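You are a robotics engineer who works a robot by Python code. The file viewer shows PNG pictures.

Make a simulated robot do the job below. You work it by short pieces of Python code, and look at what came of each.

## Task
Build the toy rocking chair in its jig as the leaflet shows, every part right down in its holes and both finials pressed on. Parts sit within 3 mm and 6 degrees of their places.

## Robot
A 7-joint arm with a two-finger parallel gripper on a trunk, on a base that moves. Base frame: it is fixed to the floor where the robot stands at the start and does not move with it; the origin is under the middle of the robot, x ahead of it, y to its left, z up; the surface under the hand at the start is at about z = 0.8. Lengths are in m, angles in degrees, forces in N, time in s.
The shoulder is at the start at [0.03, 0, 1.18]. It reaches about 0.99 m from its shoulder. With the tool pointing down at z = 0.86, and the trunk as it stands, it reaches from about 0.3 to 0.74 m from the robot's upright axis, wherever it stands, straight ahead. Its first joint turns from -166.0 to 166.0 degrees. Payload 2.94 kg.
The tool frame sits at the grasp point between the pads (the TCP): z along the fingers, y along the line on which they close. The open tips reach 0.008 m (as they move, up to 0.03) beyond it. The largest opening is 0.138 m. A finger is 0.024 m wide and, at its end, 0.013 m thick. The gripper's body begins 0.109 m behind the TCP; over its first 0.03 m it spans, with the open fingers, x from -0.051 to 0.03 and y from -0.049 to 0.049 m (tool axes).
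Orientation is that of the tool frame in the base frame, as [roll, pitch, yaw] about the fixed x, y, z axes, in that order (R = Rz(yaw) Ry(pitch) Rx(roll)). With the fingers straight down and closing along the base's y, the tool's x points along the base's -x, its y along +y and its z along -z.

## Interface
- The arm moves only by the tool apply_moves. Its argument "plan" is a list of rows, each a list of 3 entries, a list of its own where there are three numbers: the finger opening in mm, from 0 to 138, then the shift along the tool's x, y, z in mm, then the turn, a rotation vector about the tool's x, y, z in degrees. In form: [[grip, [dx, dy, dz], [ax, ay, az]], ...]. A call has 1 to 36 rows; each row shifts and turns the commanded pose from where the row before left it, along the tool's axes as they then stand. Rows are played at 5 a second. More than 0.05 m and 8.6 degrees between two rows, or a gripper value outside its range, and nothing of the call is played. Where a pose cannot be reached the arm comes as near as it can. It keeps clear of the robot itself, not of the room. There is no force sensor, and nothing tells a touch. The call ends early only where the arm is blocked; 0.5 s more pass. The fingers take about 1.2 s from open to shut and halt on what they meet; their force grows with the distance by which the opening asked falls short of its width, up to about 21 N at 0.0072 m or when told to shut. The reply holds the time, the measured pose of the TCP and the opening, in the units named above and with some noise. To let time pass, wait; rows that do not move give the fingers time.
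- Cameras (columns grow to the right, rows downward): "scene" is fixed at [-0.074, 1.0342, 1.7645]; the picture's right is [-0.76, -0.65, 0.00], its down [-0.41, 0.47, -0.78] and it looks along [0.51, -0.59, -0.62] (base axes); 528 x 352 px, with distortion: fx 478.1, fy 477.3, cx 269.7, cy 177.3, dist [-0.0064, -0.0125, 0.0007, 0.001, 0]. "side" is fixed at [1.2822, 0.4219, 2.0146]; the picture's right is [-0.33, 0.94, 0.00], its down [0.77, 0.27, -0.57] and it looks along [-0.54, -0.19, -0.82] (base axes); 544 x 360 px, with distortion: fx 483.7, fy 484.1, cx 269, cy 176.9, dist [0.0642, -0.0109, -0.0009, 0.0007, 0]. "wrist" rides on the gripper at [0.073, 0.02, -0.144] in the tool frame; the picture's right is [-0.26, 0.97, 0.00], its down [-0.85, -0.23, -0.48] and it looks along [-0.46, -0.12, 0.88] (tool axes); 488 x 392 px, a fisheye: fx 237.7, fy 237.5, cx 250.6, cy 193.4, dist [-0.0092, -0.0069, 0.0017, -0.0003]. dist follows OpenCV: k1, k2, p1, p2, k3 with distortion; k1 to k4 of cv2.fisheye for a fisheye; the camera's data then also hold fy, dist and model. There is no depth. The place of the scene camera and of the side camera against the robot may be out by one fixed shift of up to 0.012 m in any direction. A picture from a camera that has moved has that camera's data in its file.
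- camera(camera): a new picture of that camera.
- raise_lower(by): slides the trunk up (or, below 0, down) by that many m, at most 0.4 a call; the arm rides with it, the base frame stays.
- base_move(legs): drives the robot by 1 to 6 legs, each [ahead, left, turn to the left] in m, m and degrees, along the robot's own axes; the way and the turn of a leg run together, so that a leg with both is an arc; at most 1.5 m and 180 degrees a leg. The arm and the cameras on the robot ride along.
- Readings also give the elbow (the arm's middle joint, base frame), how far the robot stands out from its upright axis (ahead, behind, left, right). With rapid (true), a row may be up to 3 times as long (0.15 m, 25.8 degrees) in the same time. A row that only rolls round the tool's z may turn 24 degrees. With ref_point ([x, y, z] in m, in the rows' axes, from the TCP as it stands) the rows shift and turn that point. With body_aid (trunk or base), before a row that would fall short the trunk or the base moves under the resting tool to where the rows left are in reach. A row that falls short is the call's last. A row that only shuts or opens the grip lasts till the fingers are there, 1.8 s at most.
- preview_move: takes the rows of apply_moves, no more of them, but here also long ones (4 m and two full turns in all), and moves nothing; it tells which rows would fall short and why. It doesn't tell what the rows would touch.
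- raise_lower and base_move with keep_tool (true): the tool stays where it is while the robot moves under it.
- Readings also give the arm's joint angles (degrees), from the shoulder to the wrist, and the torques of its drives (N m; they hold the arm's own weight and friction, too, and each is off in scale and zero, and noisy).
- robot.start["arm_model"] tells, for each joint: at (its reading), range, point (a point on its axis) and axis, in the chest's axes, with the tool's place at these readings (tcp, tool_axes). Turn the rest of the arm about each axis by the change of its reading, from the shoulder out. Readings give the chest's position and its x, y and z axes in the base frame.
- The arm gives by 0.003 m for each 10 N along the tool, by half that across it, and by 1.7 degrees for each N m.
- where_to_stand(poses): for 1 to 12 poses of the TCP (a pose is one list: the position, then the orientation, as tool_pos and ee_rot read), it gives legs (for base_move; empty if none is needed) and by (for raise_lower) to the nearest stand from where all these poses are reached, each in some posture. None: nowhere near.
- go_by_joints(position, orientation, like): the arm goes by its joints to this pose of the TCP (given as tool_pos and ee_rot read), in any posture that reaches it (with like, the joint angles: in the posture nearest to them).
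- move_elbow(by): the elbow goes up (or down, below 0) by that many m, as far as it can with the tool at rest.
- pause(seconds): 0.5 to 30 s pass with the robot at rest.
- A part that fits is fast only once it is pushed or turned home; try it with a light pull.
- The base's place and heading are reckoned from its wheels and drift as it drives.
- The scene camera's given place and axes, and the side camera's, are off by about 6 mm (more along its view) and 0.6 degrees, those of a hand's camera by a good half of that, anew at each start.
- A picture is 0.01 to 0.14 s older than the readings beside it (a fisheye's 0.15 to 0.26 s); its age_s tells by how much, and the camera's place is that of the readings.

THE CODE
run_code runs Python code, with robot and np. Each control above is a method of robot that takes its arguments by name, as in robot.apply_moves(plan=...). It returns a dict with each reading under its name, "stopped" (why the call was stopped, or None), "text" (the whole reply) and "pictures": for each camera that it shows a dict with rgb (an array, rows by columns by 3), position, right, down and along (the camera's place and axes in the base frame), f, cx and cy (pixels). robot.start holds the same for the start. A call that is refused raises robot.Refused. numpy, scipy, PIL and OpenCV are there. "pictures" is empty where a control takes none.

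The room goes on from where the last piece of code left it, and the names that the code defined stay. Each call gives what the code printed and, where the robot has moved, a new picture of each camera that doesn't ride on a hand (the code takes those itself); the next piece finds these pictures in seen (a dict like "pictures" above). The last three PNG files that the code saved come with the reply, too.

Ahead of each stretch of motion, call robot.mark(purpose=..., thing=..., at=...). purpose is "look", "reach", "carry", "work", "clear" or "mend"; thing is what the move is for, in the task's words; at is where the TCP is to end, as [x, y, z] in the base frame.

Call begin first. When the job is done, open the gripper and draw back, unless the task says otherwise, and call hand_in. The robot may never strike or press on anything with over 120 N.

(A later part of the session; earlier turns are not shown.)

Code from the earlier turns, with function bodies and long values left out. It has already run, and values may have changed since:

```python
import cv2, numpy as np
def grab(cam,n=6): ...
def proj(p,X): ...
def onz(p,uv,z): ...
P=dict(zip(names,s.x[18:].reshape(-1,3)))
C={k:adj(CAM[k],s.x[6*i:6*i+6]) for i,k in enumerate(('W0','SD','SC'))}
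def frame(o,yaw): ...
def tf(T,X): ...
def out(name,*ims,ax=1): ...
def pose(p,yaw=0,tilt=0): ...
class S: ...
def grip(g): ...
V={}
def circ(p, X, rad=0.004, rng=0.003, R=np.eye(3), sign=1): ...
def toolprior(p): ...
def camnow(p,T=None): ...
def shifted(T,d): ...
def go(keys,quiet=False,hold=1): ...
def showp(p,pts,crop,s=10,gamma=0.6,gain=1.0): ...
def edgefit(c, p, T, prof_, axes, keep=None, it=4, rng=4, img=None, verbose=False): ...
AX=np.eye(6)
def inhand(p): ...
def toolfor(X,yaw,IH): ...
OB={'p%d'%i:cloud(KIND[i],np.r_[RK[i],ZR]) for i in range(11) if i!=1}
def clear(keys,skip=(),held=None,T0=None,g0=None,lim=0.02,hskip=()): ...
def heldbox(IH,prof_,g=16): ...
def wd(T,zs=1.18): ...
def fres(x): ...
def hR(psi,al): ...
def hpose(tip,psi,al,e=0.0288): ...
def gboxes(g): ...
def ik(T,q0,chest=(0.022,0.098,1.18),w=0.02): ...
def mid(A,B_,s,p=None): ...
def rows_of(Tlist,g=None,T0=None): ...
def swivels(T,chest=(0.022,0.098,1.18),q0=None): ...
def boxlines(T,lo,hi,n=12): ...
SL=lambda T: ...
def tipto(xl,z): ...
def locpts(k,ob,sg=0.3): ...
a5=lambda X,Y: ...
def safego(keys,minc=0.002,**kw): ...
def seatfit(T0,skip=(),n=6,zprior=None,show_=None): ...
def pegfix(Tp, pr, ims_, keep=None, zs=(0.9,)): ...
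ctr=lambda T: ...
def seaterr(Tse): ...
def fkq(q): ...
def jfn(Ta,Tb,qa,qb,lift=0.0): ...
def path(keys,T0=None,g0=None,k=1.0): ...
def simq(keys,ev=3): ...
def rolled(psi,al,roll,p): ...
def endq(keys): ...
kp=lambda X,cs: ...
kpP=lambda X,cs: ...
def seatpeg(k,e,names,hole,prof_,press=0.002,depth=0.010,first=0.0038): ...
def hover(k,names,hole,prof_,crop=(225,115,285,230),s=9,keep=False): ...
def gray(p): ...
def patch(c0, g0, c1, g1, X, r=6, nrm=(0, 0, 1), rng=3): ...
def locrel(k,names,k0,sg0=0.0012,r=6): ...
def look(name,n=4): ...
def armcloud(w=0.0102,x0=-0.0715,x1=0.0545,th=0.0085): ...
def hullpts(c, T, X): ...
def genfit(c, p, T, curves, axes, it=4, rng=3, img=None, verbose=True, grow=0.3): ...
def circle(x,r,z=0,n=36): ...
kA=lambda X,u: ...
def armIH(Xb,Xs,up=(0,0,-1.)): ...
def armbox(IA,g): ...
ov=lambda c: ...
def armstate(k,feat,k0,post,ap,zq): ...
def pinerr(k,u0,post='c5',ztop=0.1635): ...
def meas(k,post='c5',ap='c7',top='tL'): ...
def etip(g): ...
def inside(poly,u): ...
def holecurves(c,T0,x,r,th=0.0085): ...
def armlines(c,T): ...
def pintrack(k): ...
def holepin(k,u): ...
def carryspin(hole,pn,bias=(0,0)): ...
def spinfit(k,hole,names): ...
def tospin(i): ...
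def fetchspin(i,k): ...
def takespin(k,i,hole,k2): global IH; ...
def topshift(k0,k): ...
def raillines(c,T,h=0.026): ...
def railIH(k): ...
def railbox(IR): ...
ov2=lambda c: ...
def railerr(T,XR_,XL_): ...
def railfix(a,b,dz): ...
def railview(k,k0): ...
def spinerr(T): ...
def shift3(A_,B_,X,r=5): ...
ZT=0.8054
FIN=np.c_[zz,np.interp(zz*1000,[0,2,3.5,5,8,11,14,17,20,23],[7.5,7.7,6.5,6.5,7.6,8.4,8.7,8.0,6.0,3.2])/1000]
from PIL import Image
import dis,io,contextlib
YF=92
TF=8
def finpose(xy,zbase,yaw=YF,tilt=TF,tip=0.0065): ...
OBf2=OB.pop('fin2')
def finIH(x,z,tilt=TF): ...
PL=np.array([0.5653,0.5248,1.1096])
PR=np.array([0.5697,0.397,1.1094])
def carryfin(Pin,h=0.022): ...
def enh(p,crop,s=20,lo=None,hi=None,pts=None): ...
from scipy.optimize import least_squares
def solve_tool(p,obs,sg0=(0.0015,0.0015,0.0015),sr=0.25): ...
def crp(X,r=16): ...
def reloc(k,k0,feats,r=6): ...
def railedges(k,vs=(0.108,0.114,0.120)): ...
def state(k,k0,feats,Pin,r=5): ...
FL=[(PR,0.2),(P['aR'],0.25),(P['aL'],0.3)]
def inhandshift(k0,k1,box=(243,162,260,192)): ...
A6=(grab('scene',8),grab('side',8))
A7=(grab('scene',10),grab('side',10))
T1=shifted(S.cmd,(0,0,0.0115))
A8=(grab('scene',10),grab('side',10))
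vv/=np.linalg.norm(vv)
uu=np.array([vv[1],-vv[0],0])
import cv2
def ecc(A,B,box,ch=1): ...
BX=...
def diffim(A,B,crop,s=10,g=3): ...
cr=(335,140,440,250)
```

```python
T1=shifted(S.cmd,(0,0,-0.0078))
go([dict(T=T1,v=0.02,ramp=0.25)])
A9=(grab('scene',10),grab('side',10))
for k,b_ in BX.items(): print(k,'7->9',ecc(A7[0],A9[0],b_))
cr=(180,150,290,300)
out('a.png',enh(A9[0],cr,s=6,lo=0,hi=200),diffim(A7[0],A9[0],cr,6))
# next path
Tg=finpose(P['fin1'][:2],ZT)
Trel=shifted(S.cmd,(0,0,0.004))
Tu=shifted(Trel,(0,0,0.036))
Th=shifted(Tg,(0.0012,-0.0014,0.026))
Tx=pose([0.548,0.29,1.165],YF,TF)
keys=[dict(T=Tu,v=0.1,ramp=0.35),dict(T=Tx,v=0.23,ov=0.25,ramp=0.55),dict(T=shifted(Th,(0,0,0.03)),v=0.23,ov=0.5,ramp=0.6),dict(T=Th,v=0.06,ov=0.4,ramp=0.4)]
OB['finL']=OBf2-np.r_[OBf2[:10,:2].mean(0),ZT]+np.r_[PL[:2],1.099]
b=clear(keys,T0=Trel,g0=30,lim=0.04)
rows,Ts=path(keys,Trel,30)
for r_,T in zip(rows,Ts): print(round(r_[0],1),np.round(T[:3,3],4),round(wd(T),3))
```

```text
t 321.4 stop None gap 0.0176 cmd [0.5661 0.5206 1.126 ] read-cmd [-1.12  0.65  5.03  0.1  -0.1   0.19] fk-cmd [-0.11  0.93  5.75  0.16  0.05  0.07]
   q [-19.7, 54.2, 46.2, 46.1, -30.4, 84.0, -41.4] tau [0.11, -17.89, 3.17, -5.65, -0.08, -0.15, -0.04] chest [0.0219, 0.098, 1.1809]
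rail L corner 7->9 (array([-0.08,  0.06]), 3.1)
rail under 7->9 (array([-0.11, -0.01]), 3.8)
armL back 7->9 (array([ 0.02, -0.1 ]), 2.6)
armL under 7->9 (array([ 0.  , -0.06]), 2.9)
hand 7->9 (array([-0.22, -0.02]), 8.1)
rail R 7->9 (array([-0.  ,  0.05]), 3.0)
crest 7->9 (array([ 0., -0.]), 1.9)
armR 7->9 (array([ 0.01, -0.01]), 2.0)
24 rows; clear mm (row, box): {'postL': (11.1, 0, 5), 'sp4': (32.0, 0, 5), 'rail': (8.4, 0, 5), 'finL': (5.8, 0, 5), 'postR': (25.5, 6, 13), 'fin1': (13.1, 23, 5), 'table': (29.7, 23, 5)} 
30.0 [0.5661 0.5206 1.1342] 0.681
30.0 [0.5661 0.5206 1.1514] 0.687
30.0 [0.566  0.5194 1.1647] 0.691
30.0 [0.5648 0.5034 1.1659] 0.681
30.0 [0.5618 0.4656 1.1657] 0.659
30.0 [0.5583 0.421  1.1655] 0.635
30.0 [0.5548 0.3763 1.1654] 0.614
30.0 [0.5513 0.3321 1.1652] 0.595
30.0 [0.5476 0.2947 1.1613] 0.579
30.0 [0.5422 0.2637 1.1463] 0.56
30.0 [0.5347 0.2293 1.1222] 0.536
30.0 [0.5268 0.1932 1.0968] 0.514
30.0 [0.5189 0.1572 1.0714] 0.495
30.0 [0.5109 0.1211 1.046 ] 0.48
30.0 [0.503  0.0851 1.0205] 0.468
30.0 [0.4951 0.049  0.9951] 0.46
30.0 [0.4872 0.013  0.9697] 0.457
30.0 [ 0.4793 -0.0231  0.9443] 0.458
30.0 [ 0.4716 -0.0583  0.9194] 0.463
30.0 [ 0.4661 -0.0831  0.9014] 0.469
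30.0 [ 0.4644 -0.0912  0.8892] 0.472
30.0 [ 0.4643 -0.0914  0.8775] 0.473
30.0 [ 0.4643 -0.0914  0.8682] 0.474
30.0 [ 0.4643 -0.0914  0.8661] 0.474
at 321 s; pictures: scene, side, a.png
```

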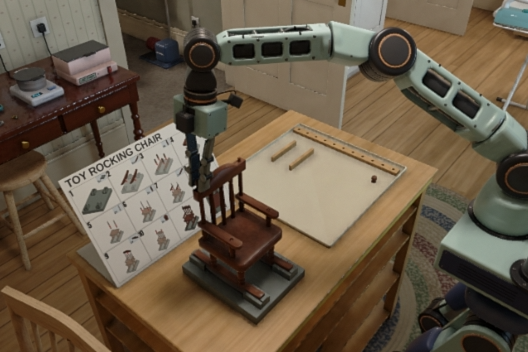

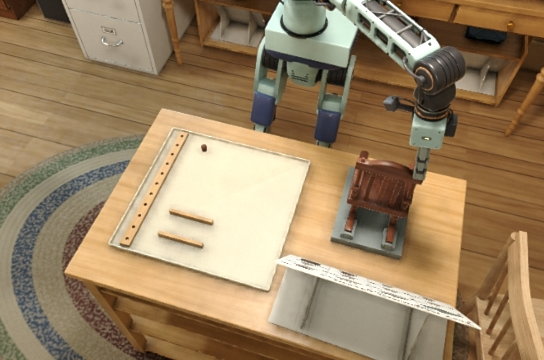

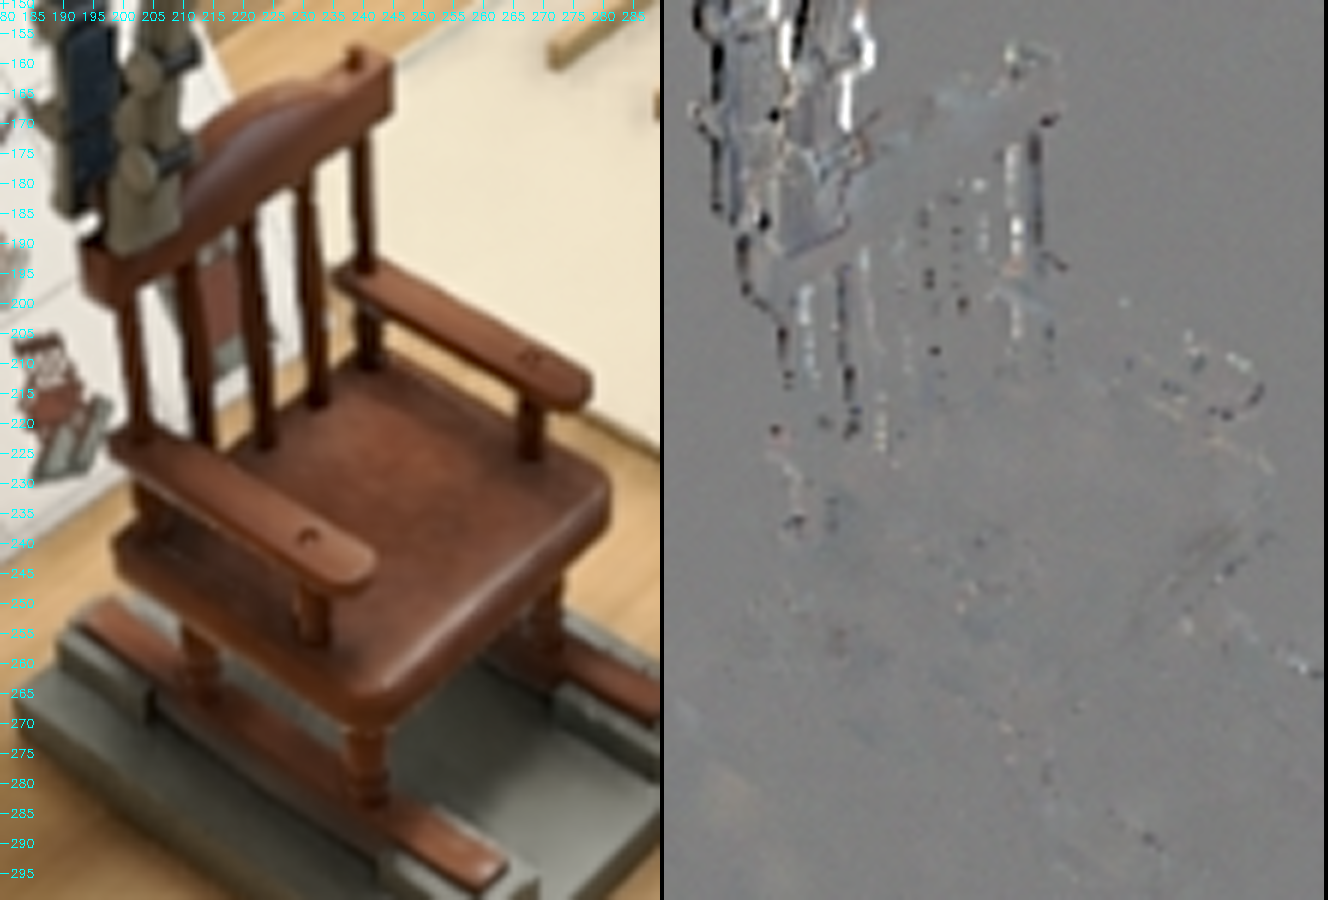

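```python
Trel=shifted(S.cmd,(0,0,0.003))
robot.mark(purpose='clear',thing='finial',at=[float(x) for x in Tu[:3,3]])
go([dict(T=Trel,v=0.03,ramp=0.2)],quiet=True,hold=0)
grip(30)
robot.mark(purpose='reach',thing='finial',at=[float(x) for x in Tg[:3,3]])
safego(keys,minc=0.004)
look('G0'); p=V['G0']; c=C['G0']=camnow(p)
Tn_,pt=edgefit(c,p,frame(P['fin1'],0),FIN,AX[:2],rng=4,verbose=True)
Tt_=toolprior(p)
print(np.round(Tn_[:3,3],4), np.round(tf(np.linalg.inv(Tt_),Tn_[:3,3])*1000,2))
out('a.png',showp(p,[pt],(210,125,300,215),s=9,gamma=0.7))
B0=(grab('scene',10),grab('side',10))
out('b.png',enh(B0[0],(180,145,290,300),s=7,lo=0,hi=200),enh(B0[1],(335,120,440,275),s=7,lo=0,hi=230))
```

```text
t 322.6 stop None gap 0.0304 cmd [0.5661 0.5206 1.129 ] read-cmd [-0.82  1.45  1.43  0.    0.    0.1 ] fk-cmd [-0.58  0.79  2.32 -0.06  0.05 -0.01]
   q [-19.7, 54.0, 46.1, 46.4, -30.4, 84.0, -41.2] tau [-0.32, -21.07, 4.12, -8.08, 0.05, -0.19, -0.12] chest [0.0224, 0.0985, 1.1808]
24 rows; clear mm (row, box): {'postL': (11.1, 0, 5), 'rail': (7.9, 0, 5), 'finL': (5.8, 0, 5), 'fin1': (13.1, 23, 5)} every row is in reach
t 327.7 stop None gap 0.0304 cmd [ 0.4643 -0.0914  0.8661] read-cmd [-2.4   1.42  1.78  0.    0.    0.1 ] fk-cmd [-1.5   1.83  3.54  0.02  0.08  0.07]
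   q [58.2, 49.4, 37.9, 108.2, -34.6, 39.3, -93.4] tau [-0.44, -16.49, 4.22, -4.91, -0.04, -0.12, -0.09] chest [0.0224, 0.0985, 1.1808]
  n 96 / 96 rms 0.23 grow px 0.18
[ 0.4628 -0.0876  0.8054] [ 6.43 -0.31 63.5 ]
at 328 s; pictures: scene, side, a.png, b.png
```

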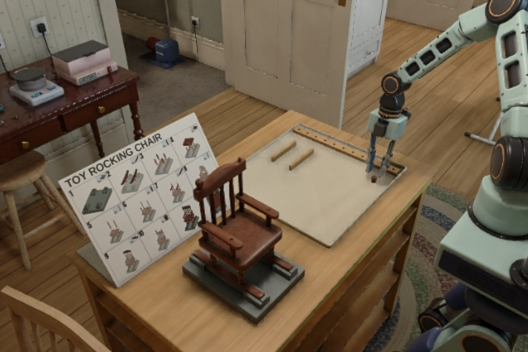

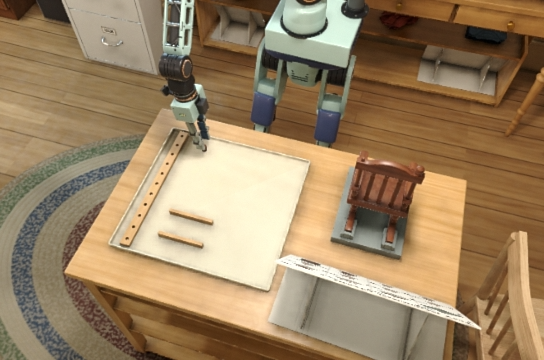

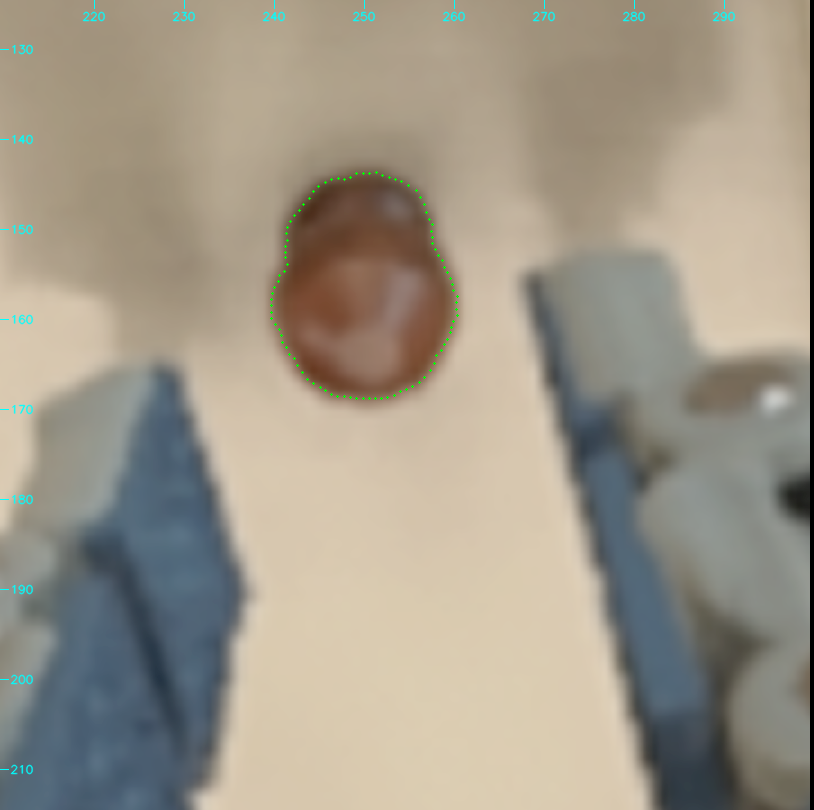

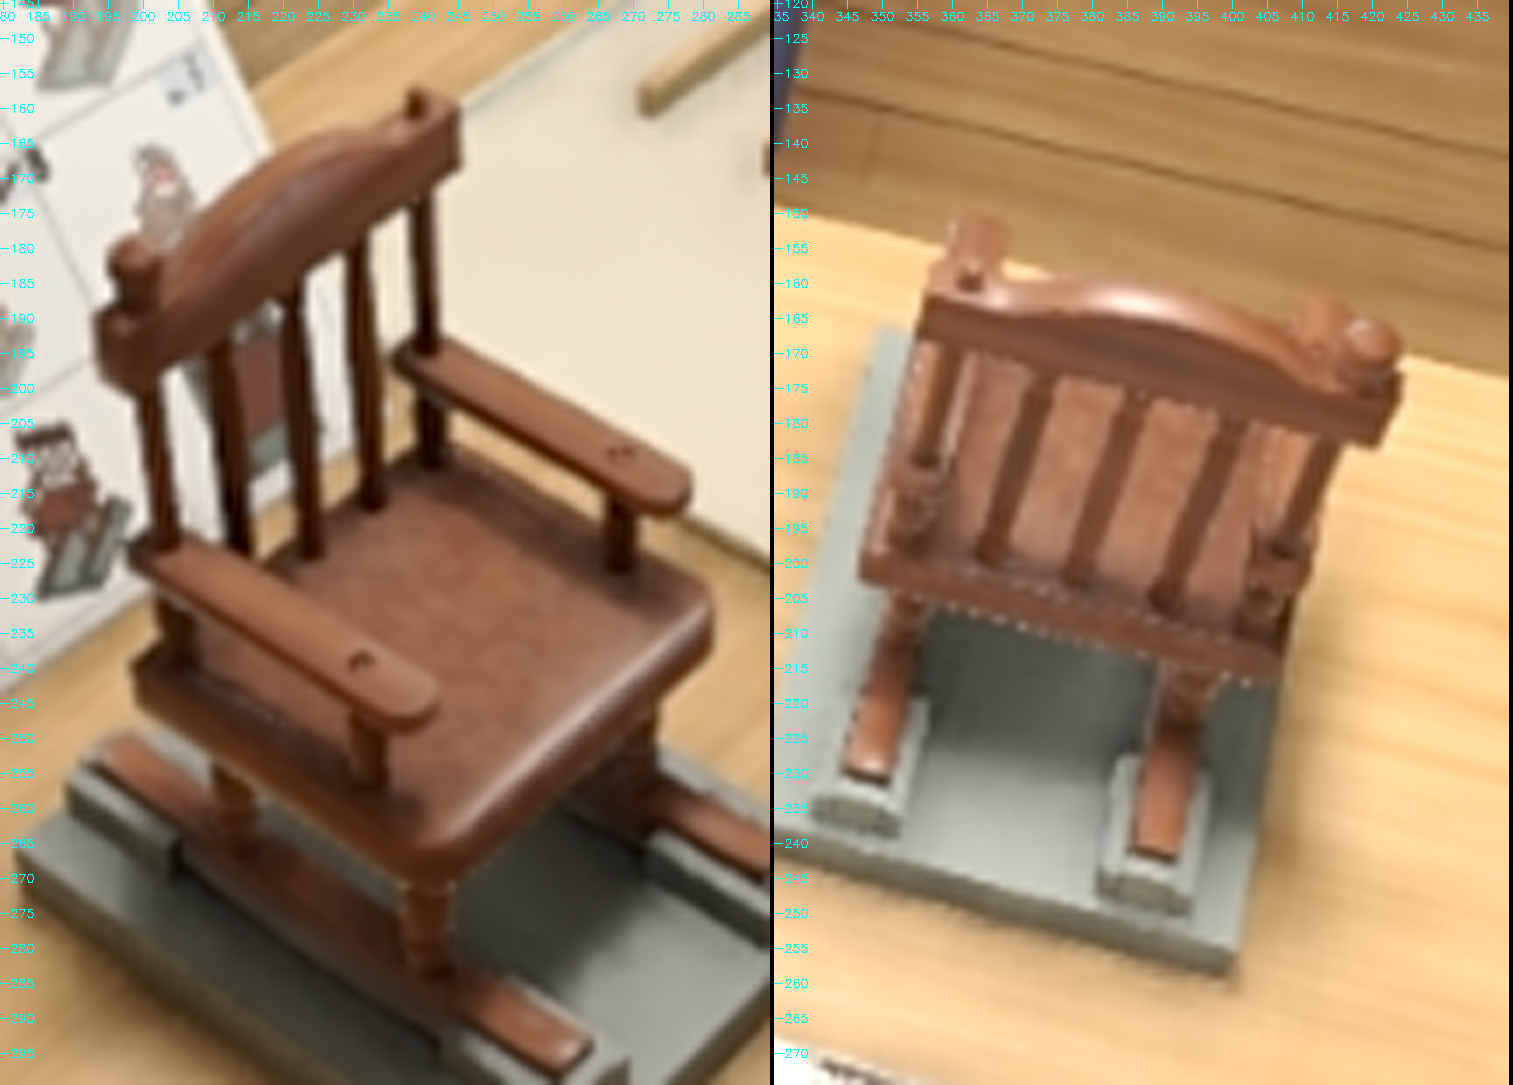

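```python
P['fin1']=Tn_[:3,3].copy()
Tg=shifted(S.cmd,(-0.0005,-0.0006,-0.0288))
OBf1=OB.pop('fin1')
keys=[dict(T=Tg,v=0.05,ramp=0.35)]
safego(keys,minc=0.0005)
look('G1'); p=V['G1']; c=C['G1']=camnow(p)
Tn_,pt=edgefit(c,p,frame(P['fin1'],0),FIN,AX[:2],rng=3,verbose=True)
Tt_=toolprior(p); e=tf(np.linalg.inv(Tt_),Tn_[:3,3])*1000
print(np.round(Tn_[:3,3],4), np.round(e,2))
ims=[showp(p,[pt],(220,145,290,205),s=11,gamma=0.7)]
if abs(e[1]+0.3)<0.9:
    grip(0)
    look('G2'); p=V['G2']; c=C['G2']=camnow(p)
    Tn_,pt=edgefit(c,p,frame(P['fin1'],0),FIN,AX[:2],rng=3,verbose=True)
    Tt_=toolprior(p); e=tf(np.linalg.inv(Tt_),Tn_[:3,3])*1000
    print(np.round(Tn_[:3,3],4), np.round(e,2), inhandshift('F2','G2'))
    ims.append(showp(p,[pt],(220,145,290,205),s=11,gamma=0.7))
out('a.png',*ims)
```

```text
5 rows; clear mm (row, box): {'table': (1.8, 4, 5)} every row is in reach
t 329.0 stop None gap 0.0304 cmd [ 0.4638 -0.092   0.8373] read-cmd [-0.1   1.42  1.68  0.    0.    0.1 ] fk-cmd [-1.11  0.77  2.52  0.01  0.18  0.01]
   q [56.4, 52.8, 35.2, 107.2, -36.6, 36.6, -92.5] tau [-0.81, -16.86, 4.24, -4.62, -0.04, -0.14, -0.07] chest [0.0224, 0.0985, 1.1808]
  n 112 / 112 rms 0.34 grow px 0.26
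[ 0.4629 -0.087   0.8054] [ 1.36  0.19 34.34]
t 329.8 stop None gap 0.0171 cmd [ 0.4638 -0.092   0.8373] read-cmd [-0.1   1.42  1.68  0.    0.    0.1 ] fk-cmd [-1.33 -0.44  0.61  0.    0.08  0.  ]
   q [56.4, 52.8, 35.2, 107.2, -36.6, 36.5, -92.5] tau [-0.25, -16.28, 4.32, -4.82, 0.01, -0.05, -0.11] chest [0.0217, 0.0973, 1.1789]
  n 110 / 113 rms 0.41 grow px 0.29
[ 0.4636 -0.0864  0.8054] [ 0.38 -0.49 33.99] (array([0.21, 1.18], dtype=float32), 0.933)
at 330 s; pictures: scene, side, a.png
```

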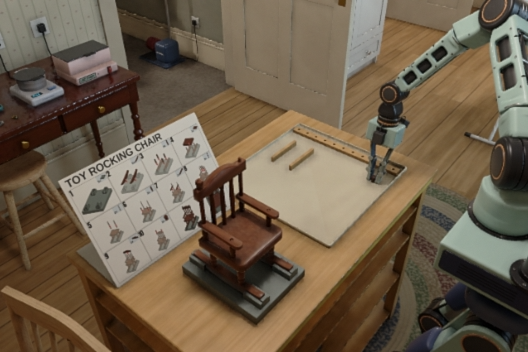

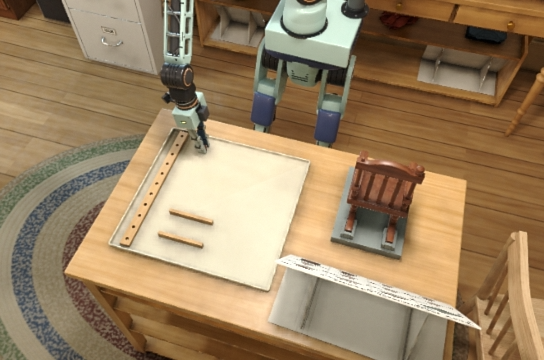

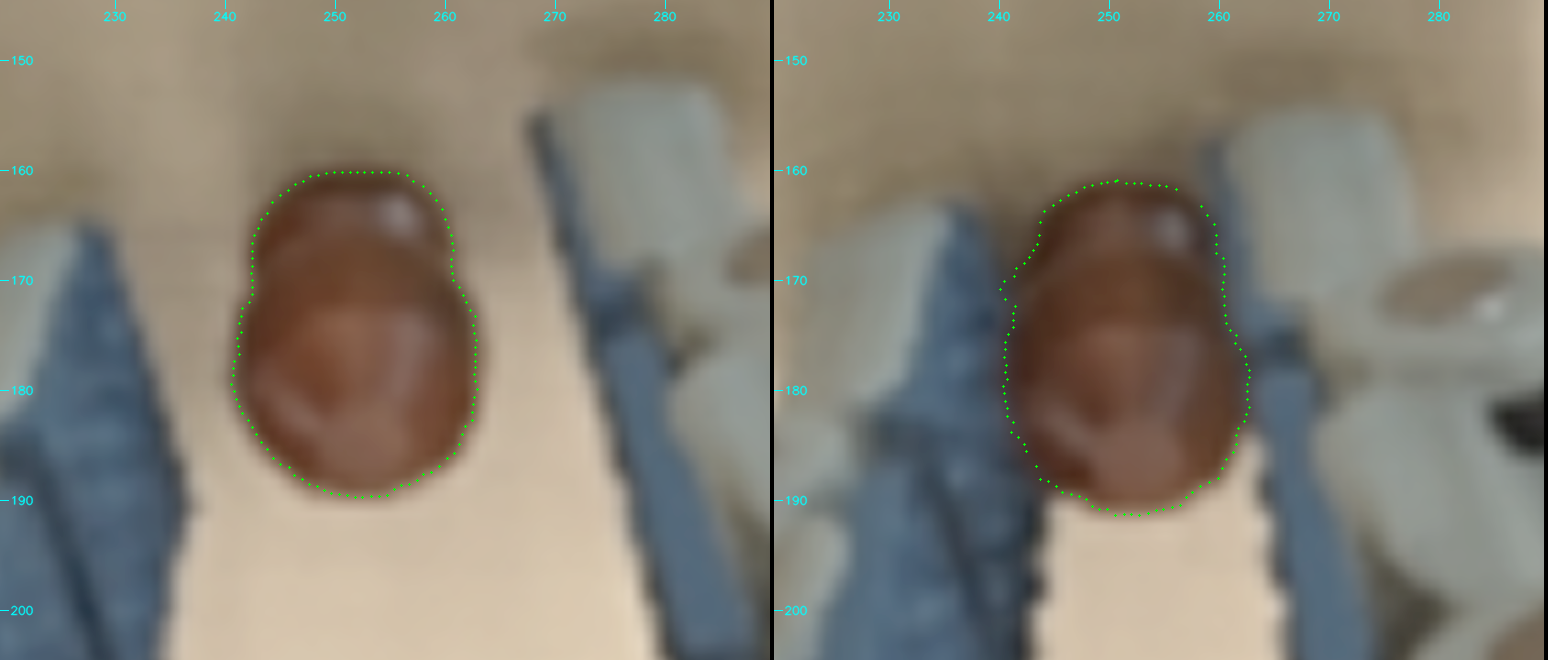

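```python
IH=finIH(0.00045,0.0341)
Th=toolfor(PR+[0.0008,-0.0006,0.020],YF,IH)
T1=shifted(S.cmd,(0,0,0.04))
Tv=shifted(Th,(-0.015,-0.09,0.012))
keys=[dict(T=T1,v=0.12,ramp=0.35),dict(T=Tv,v=0.23,ov=0.3,ramp=0.6),dict(T=shifted(Th,(0,0,0.012)),v=0.16,ov=0.6,ramp=0.6),dict(T=Th,v=0.04,ov=0.3,ramp=0.35)]
rows,Ts=path(keys)
for r_,T in zip(rows,Ts): print(round(r_[0],1),np.round(T[:3,3],4),round(wd(T),3))
robot.mark(purpose='carry',thing='finial',at=[float(x) for x in toolfor(PR-[0,0,0.010],YF,IH)[:3,3]])
safego(keys,minc=0.005,held=heldbox(IH,FIN),skip=('table',),lim=0.04)
look('G3',6); p=V['G3']; c=C['G3']=camnow(p); ch=inhand(p)
print(S.r['finger_gap'],inhandshift('G2','G3'))
for nm,X in [('aL',P['aL']),('aR',P['aR']),('tR',PR),('tL',PL)]:
    print(nm,np.round(proj(c,X),2))
out('a.png',enh(p,(232,138,268,176),s=22,lo=0,hi=130,pts=[proj(c,PR)]),enh(p,crp(P['aR'],19),s=22,lo=0,hi=170,pts=[proj(c,P['aR'])]))
Image.fromarray(np.clip(p['rgb'],0,255).astype(np.uint8)).resize((1464,1176),Image.BICUBIC).save('b.png')
```

```text
0.0 [ 0.4638 -0.092   0.8425] 0.476
0.0 [ 0.4638 -0.092   0.8628] 0.474
0.0 [ 0.4645 -0.0889  0.8789] 0.472
0.0 [ 0.4686 -0.0715  0.8928] 0.467
0.0 [ 0.476  -0.0397  0.9169] 0.46
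0.0 [ 0.4841 -0.0046  0.9434] 0.456
0.0 [0.4923 0.0305 0.97  ] 0.458
0.0 [0.5004 0.0657 0.9965] 0.463
0.0 [0.5086 0.1008 1.0231] 0.473
0.0 [0.5167 0.1359 1.0496] 0.486
0.0 [0.5249 0.171  1.0762] 0.503
0.0 [0.5331 0.2061 1.1027] 0.524
0.0 [0.5412 0.2413 1.1293] 0.547
0.0 [0.5493 0.2762 1.1546] 0.572
0.0 [0.5563 0.3098 1.1709] 0.594
0.0 [0.5619 0.3412 1.1752] 0.611
0.0 [0.5666 0.3698 1.1752] 0.625
0.0 [0.5696 0.3877 1.1751] 0.634
0.0 [0.5703 0.3921 1.1715] 0.635
0.0 [0.5704 0.3921 1.165 ] 0.633
0.0 [0.5704 0.3921 1.1632] 0.632
21 rows; clear mm (row, box): {'postR': (9.7, 20, 21), 'rail': (18.7, 20, 21)} every row is in reach
t 334.4 stop None gap 0.0171 cmd [0.5704 0.3921 1.1632] read-cmd [-1.75  1.81  1.07  0.    0.    0.1 ] fk-cmd [-1.66  0.97  0.07 -0.    0.1   0.03]
   q [0.6, 41.9, 50.9, 66.1, -25.3, 79.9, -48.1] tau [-0.46, -18.21, 4.4, -8.16, 0.07, -0.2, -0.09] chest [0.0216, 0.0974, 1.1792]
0.0171 (array([-1.61,  8.46], dtype=float32), 0.402)
aL [321.31 179.91]
aR [310.78 102.5 ]
tR [249.73 156.96]
tL [276.66 248.15]
at 334 s; pictures: scene, side, a.png, b.png
```

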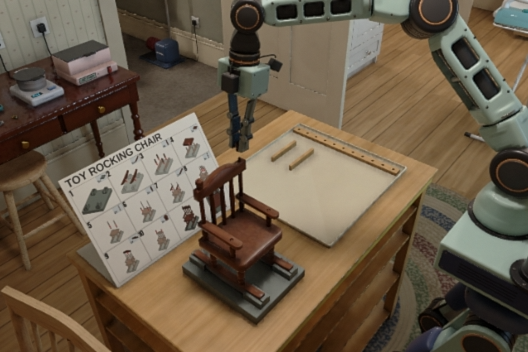

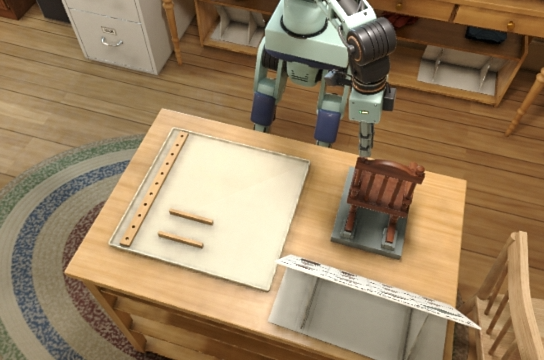

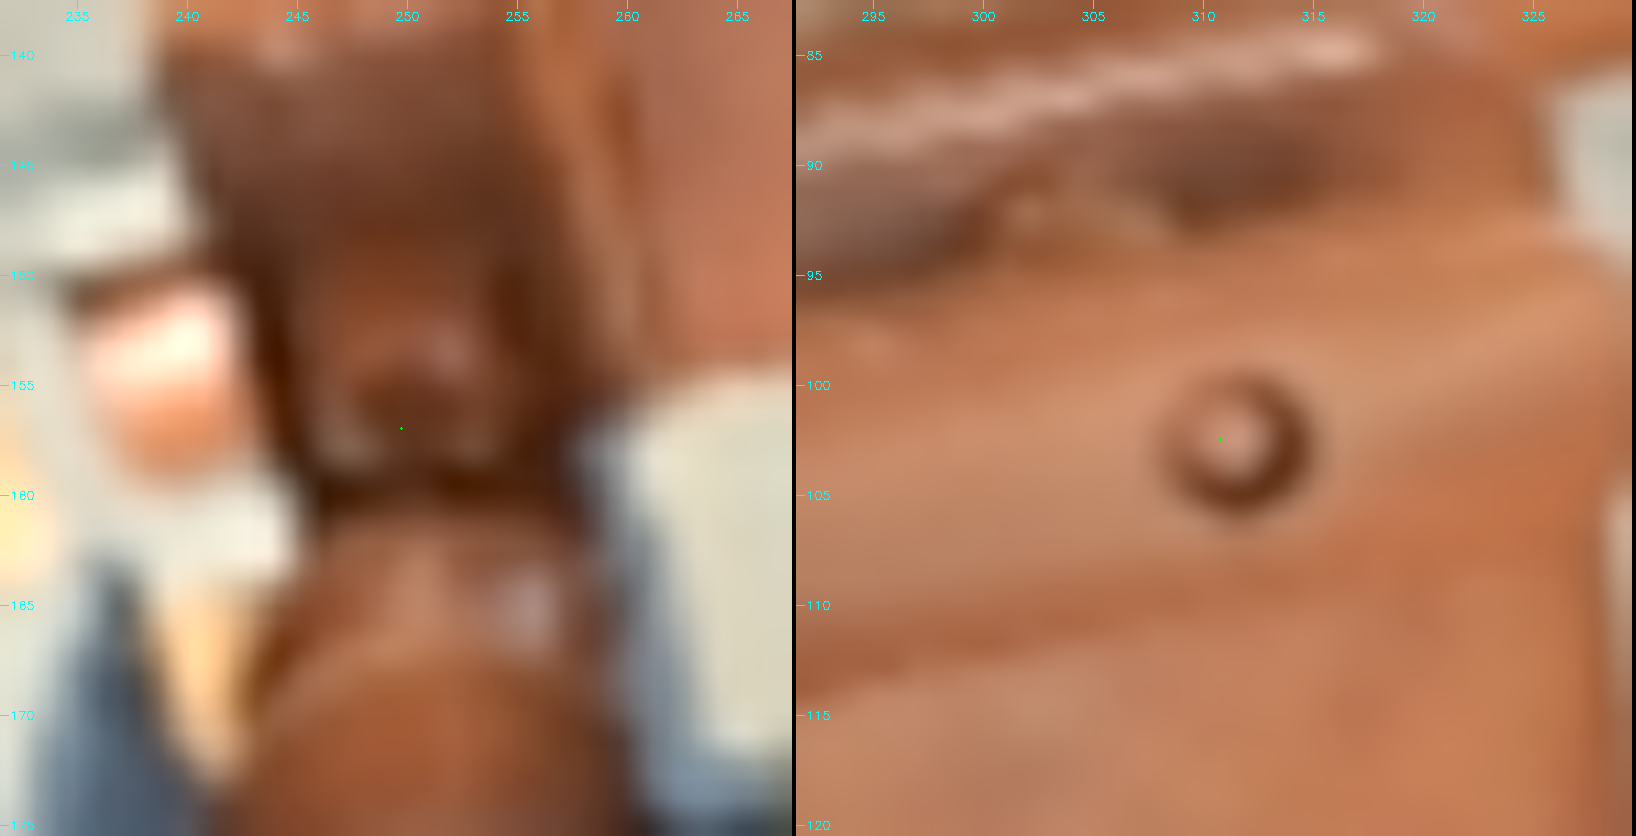

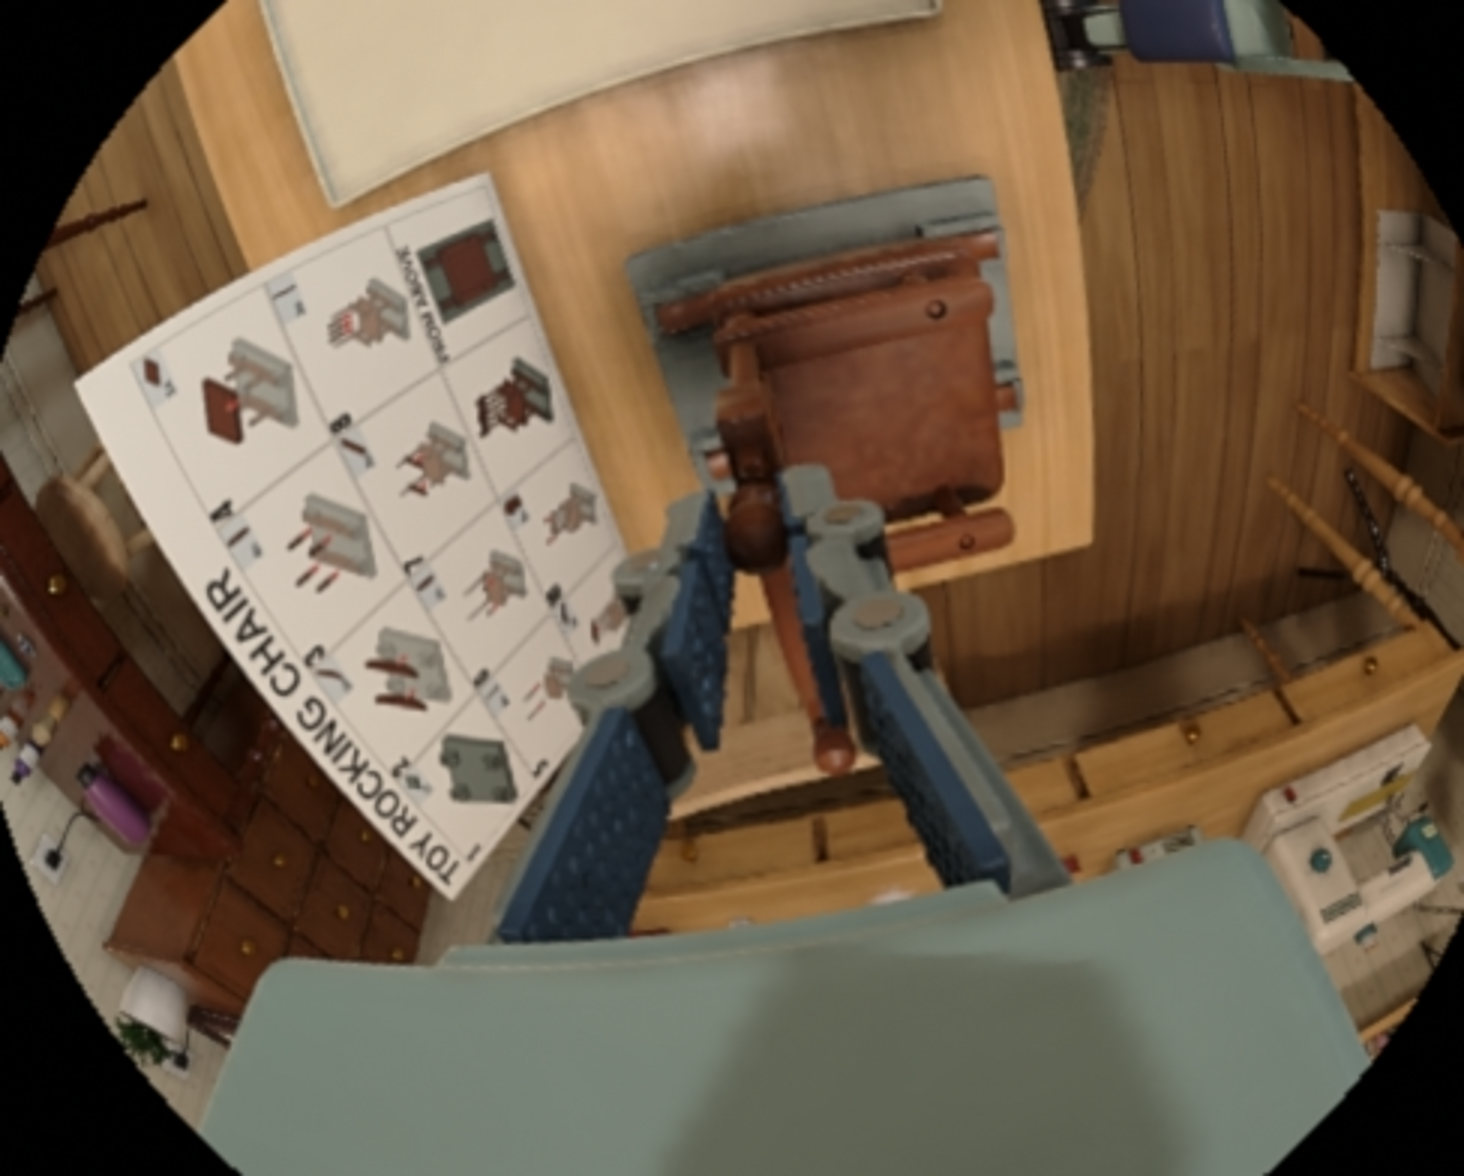

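```python
uL=circ(c,P['aL'],0.0035) if False else None
out('a.png',enh(p,crp(P['aL'],12),s=25,lo=0,hi=190,pts=[proj(c,P['aL'])]),enh(V['F3'],(236,143,260,167),s=25,lo=10,hi=80,pts=[np.array([248.2,154.6])]),enh(p,(238,145,262,169),s=25,lo=10,hi=80,pts=[np.array([249.9,156.4])]))
o=patch(C['F3'],gray(V['F3']),c,gray(p),P['aL'],r=4); print(o)
o2=patch(C['F3'],gray(V['F3']),c,gray(p),P['aR'],r=4); print(o2)
obs=[(PR,(249.9,156.4),0.2),(P['aL'],o[0],0.6),(P['aR'],(311.4,102.6),0.6)]
Ts_,x,fun,sd_=solve_tool(p,obs)
print(np.round(x,2),np.round(fun,1),np.round(sd_,2))
F=Ts_@IH
print('finial base - pin top mm',np.round((F[:3,3]-PR)*1000,2),'axis',np.round(F[:3,2],4))
F0=toolprior(p)@IH; X=onz(c,(249.9,156.4),PR[2])
print('prior',np.round((F0[:3,3]-X)*1000,2))
```

```text
(array([321.5284, 179.9681]), np.float64(0.6504496484079058))
(array([311.1858, 102.9052]), np.float64(0.9524331954555703))
[ 0.18  0.5   0.13 -0.08 -0.1   0.07] [ 0.1  0.2  0.  -0.2 -0.5 -0.4  0.1  0.3  0.1 -0.3 -0.4  0.3] [0.3  0.63 1.14 0.19 0.2  0.21]
finial base - pin top mm [-0.06  1.67 20.81] axis [-0.0003  0.001   1.    ]
prior [-0.03  1.74 20.69]
at 334 s; pictures: a.png
```

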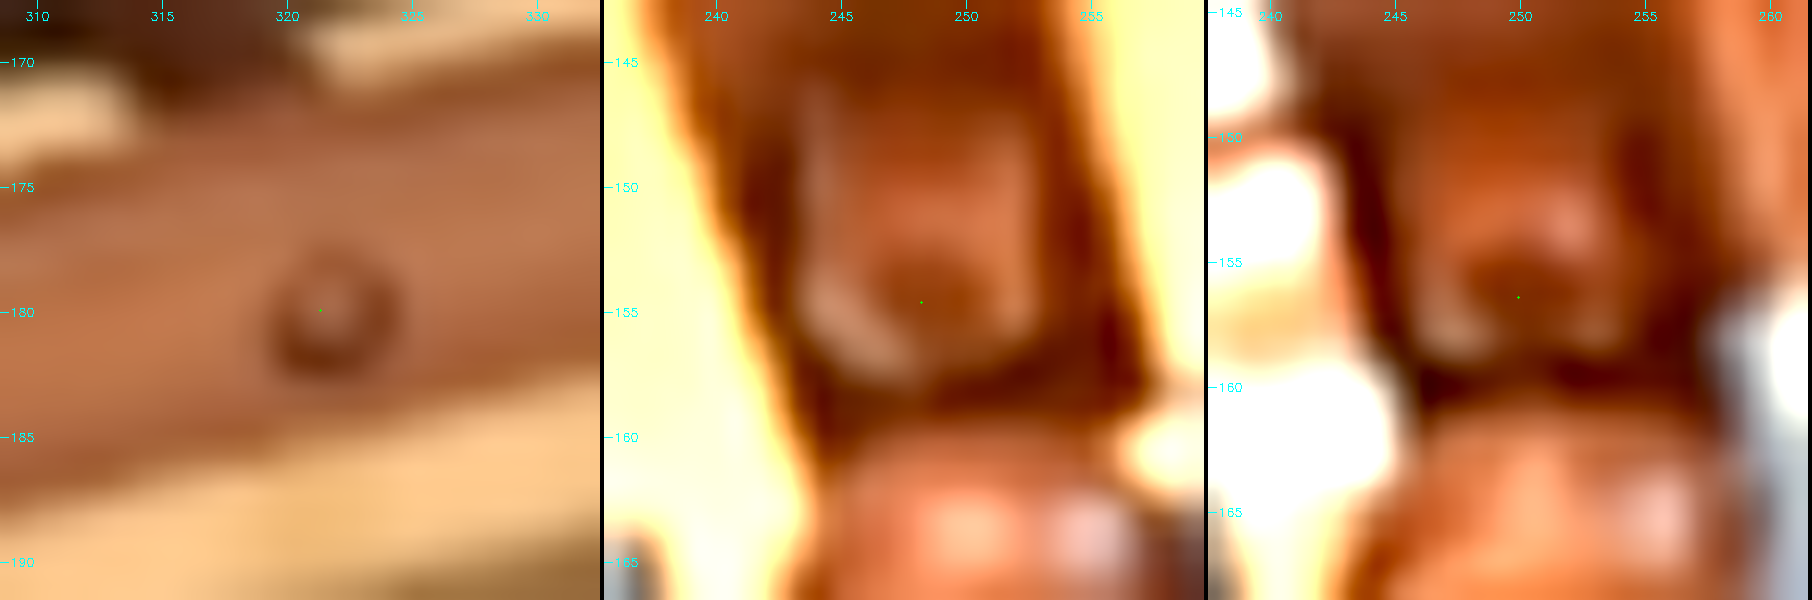

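```python
C['G3']=camnow(V['G3'],Ts_)
T1=shifted(S.cmd,(-0.0004,-0.0018,-0.0178))
go([dict(T=T1,v=0.04,ramp=0.35)])
look('G4',6); p=V['G4']; c=camnow(p)
XFL=np.r_[PL[:2],1.099+0.016]
XE=PR-vv*0.013+[0,0,-0.014]
FR=[(P['aR'],0.25),(P['aL'],0.3),(XFL,0.5),(XE,0.5)]
T4=reloc('G4','G3',FR,r=5)
F=T4@IH; print('finial base - pin top mm',np.round((F[:3,3]-PR)*1000,2),'axis',np.round(F[:3,2],4))
c=C['G4']
out('a.png',enh(V['G3'],(230,125,270,176),s=16,lo=0,hi=150,pts=[proj(C['G3'],PR),proj(C['G3'],XE)]),enh(p,(230,125,270,176),s=16,lo=0,hi=150,pts=[proj(c,PR),proj(c,XE)]))
```

```text
t 335.5 stop None gap 0.0171 cmd [0.57   0.3903 1.1454] read-cmd [-0.65  1.61  1.97  0.    0.    0.1 ] fk-cmd [-1.86  1.53  0.61  0.07  0.17  0.09]
   q [1.3, 42.2, 50.6, 68.7, -25.4, 77.3, -48.0] tau [-0.74, -17.29, 4.23, -7.72, -0.05, -0.13, -0.05] chest [0.0217, 0.0974, 1.1792]
[314.43 107.11] [314.55 107.14] (np.float64(0.9754181265258645),)
[324.06 186.75] [324.31 186.84] (np.float64(0.9529731976361209),)
[278.32 263.36] [278.91 263.36] (np.float64(0.9862116322075329),)
[249.44 145.98] [246.57 147.2 ] (np.float64(0.9398036475226019),)
[ 1.5   0.26  0.78 -0.08  0.34  0.37] [ 1.3  0.3 -0.3 -0.1  1.8 -1.2 -3.   0.7  1.   0.2  0.5 -0.3  1.4  1.5] [0.4  0.51 0.77 0.17 0.16 0.14]
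finial base - pin top mm [ 1.14 -0.21  4.58] axis [0.0073 0.0005 1.    ]
at 336 s; pictures: scene, side, a.png
```

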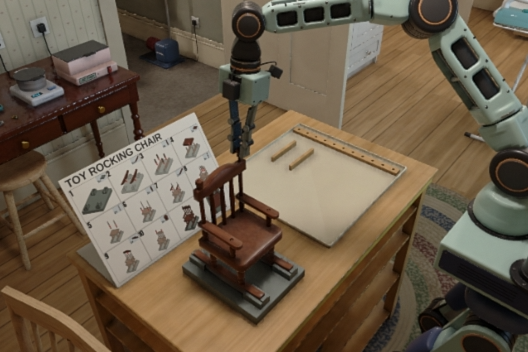

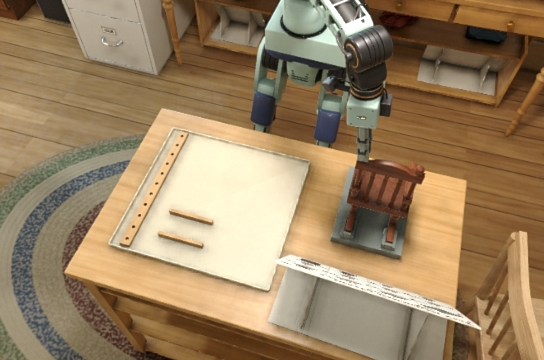

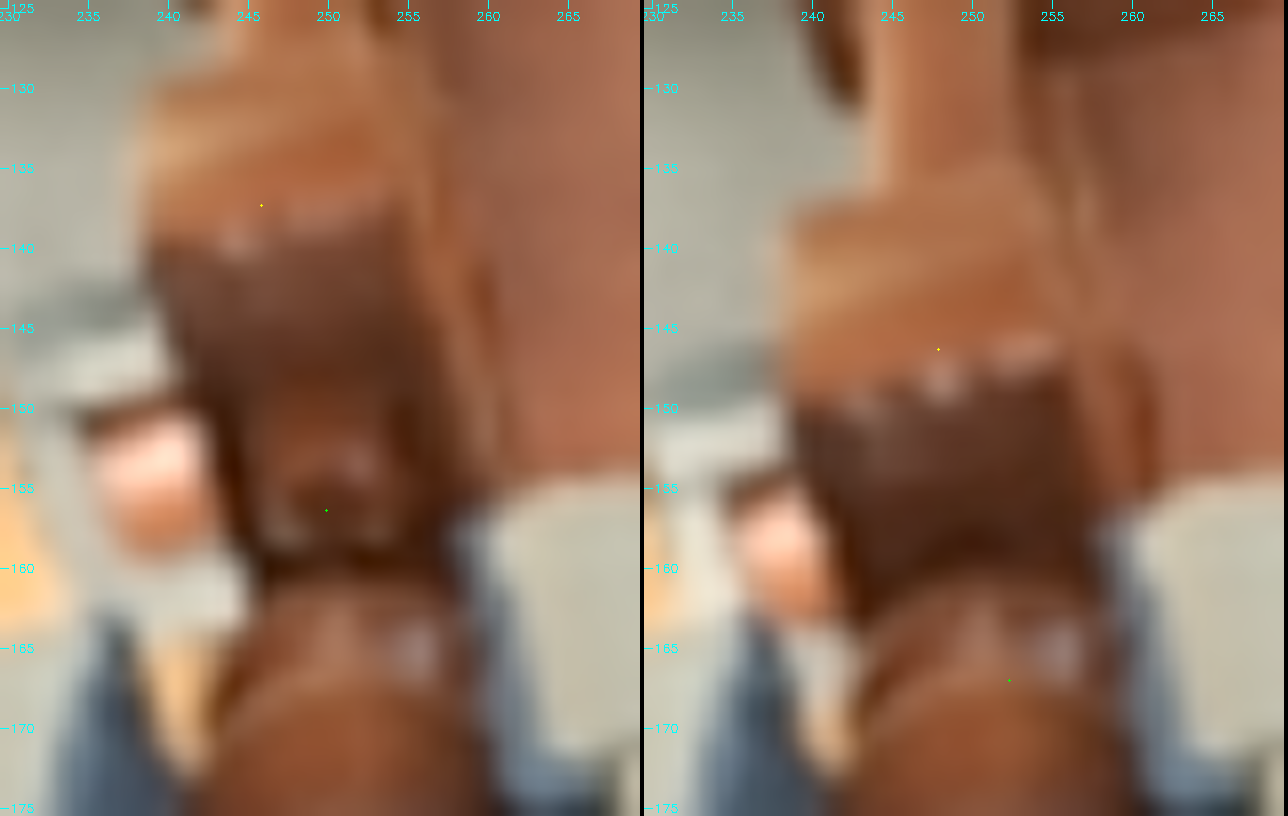

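```python
K1=onz(C['G3'],(238.4,140.0),1.0995); K2=onz(C['G3'],(254.8,137.2),1.0995)
print(np.round((K1-PR)*1000,1),np.round((K2-PR)*1000,1))
c1=camnow(p); obs=[(K1,(238.3,150.0),0.4),(K2,(256.3,146.5),0.4)]
for X,s in FR[:3]:
    obs.append((X,patch(C['G3'],gray(V['G3']),c1,gray(p),X,r=5)[0],s))
T4,x,fun,sd_=solve_tool(p,obs); C['G4']=camnow(p,T4)
print(np.round(x,2),np.round(fun,1),np.round(sd_,2))
F=T4@IH; print('finial base - pin top mm',np.round((F[:3,3]-PR)*1000,2),'axis',np.round(F[:3,2],4))
```

```text
[  7.2 -13.8  -9.9] [ -7.7 -13.   -9.9]
[-0.05  0.39  0.1  -0.03  0.02  0.13] [ 0.4 -0.5 -0.7  0.8  0.  -0.3 -0.   0.2  0.5 -0.3 -0.   0.3  0.1 -0.1  0.1  0.5] [0.29 0.42 0.74 0.14 0.15 0.14]
finial base - pin top mm [-0.2  -0.06  3.91] axis [ 0.0017 -0.0003  1.    ]
at 336 s; pictures: none, as the robot has not moved
```

```python
FRs=FR[:3]
tau0=np.array(S.r['joint torques'])
go([dict(T=shifted(S.cmd,(0,0,-0.0085)),v=0.018,ramp=0.25)])
T5=state('G5','G4',FRs,PR)
dt=np.array(S.r['joint torques'])-tau0; print(np.round(dt,2), inhandshift('G4','G5'))
if dt[1]<1.3 and dt[3]<1.0:
    robot.mark(purpose='work',thing='finial',at=[float(x) for x in toolfor(PR-[0,0,0.010],YF,IH)[:3,3]])
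    go([dict(T=shifted(S.cmd,(-0.0002,0,-0.0145)),v=0.015,ramp=0.25)])
    T6=state('G6','G5',FRs,PR)
    dt=np.array(S.r['joint torques'])-tau0; print(np.round(dt,2), inhandshift('G5','G6'))
    out('a.png',*[enh(V[k],(225,135,275,200),s=11,lo=0,hi=150) for k in ['G4','G5','G6']])
else:
    out('a.png',*[enh(V[k],(225,135,275,200),s=11,lo=0,hi=150) for k in ['G4','G5']])
```

```text
t 336.6 stop None gap 0.0171 cmd [0.57   0.3903 1.1369] read-cmd [-1.15  2.21  4.77  0.21 -0.19  0.17] fk-cmd [-2.03  0.84  3.8   0.19 -0.06  0.08]
   q [1.6, 42.2, 50.5, 69.8, -25.5, 76.1, -47.9] tau [0.1, -14.62, 3.27, -5.55, -0.1, -0.03, -0.08] chest [0.0215, 0.097, 1.1793]
[315.44 108.06] [315.25 108.46] (np.float64(0.9767049074523261),)
[324.92 189.03] [324.86 188.84] (np.float64(0.9441667411332698),)
[278.2  267.32] [278.67 266.94] (np.float64(0.9695045992784529),)
[-0.23  0.88 -0.92 -0.02 -0.08  0.07] [-0.2  0.4  0.  -0.4  0.3 -0.1 -0.2  0.6 -0.6 -0.1 -0.3  0.3] [0.55 0.67 0.78 0.21 0.18 0.16]
base-pin mm [-1.22 -0.03 -2.17] axis [-0.0026 -0.0034  1.    ] cmd-based z -6.3
[ 0.84  2.67 -0.96  2.17 -0.05  0.1  -0.03] (array([-0.2 ,  0.15], dtype=float32), 0.985)
at 337 s; pictures: scene, side, a.png
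```

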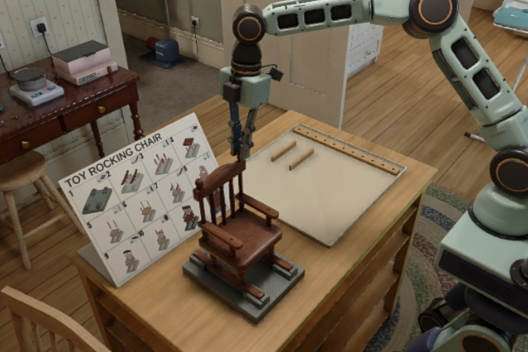

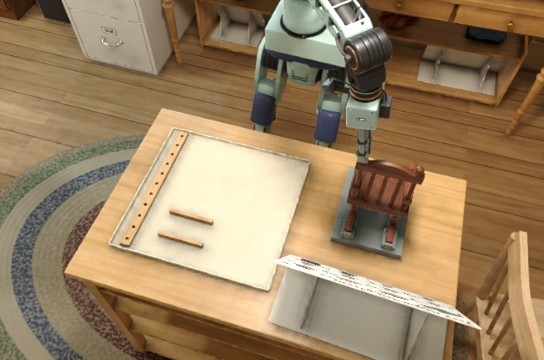

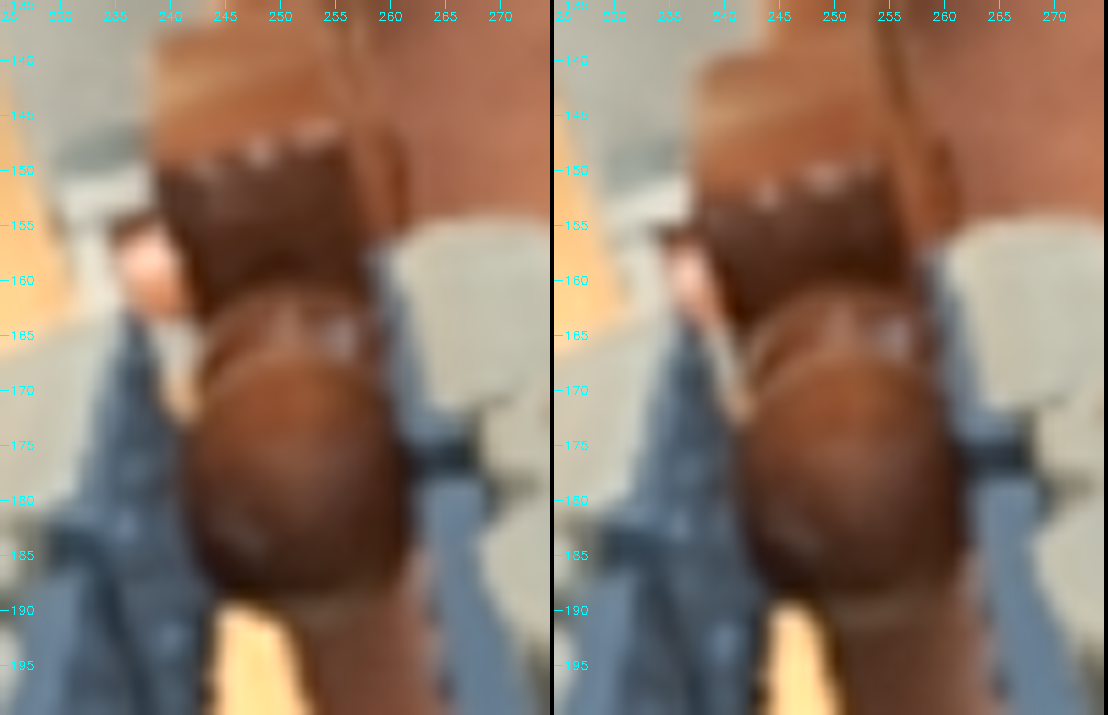

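```python
p=V['G5']; c=C['G5']
def railbox_pts(c):
    L=[]
    for v0,v1,u0,u1 in [(-0.0134,-0.0134,-0.0075,0.0075),(-0.0134,0.01,-0.0075,-0.0075),(-0.0134,0.01,0.0075,0.0075)]:
        t=np.linspace(0,1,12)[:,None]
        X=PR+(vv*v0+uu*u0)*(1-t)+(vv*v1+uu*u1)*t; X[:,2]=1.0995; L.append(proj(c,X))
    return np.vstack(L)
out('a.png',*[enh(V[k],(232,132,266,178),s=18,lo=0,hi=150,pts=[railbox_pts(C[k]),proj(C[k],PR),proj(inhand(V[k]),IH[:3,3])]) for k in ['G3','G4','G5']])
A5=(grab('scene',10),grab('side',10))
out('b.png',enh(B0[0],(222,135,256,178),s=18,lo=0,hi=220),enh(A5[0],(222,135,256,178),s=18,lo=0,hi=220))
out('c.png',enh(B0[1],(345,135,385,178),s=18,lo=0,hi=220),enh(A5[1],(345,135,385,178),s=18,lo=0,hi=220))
```

```text
at 337 s; pictures: a.png, b.png, c.png
```

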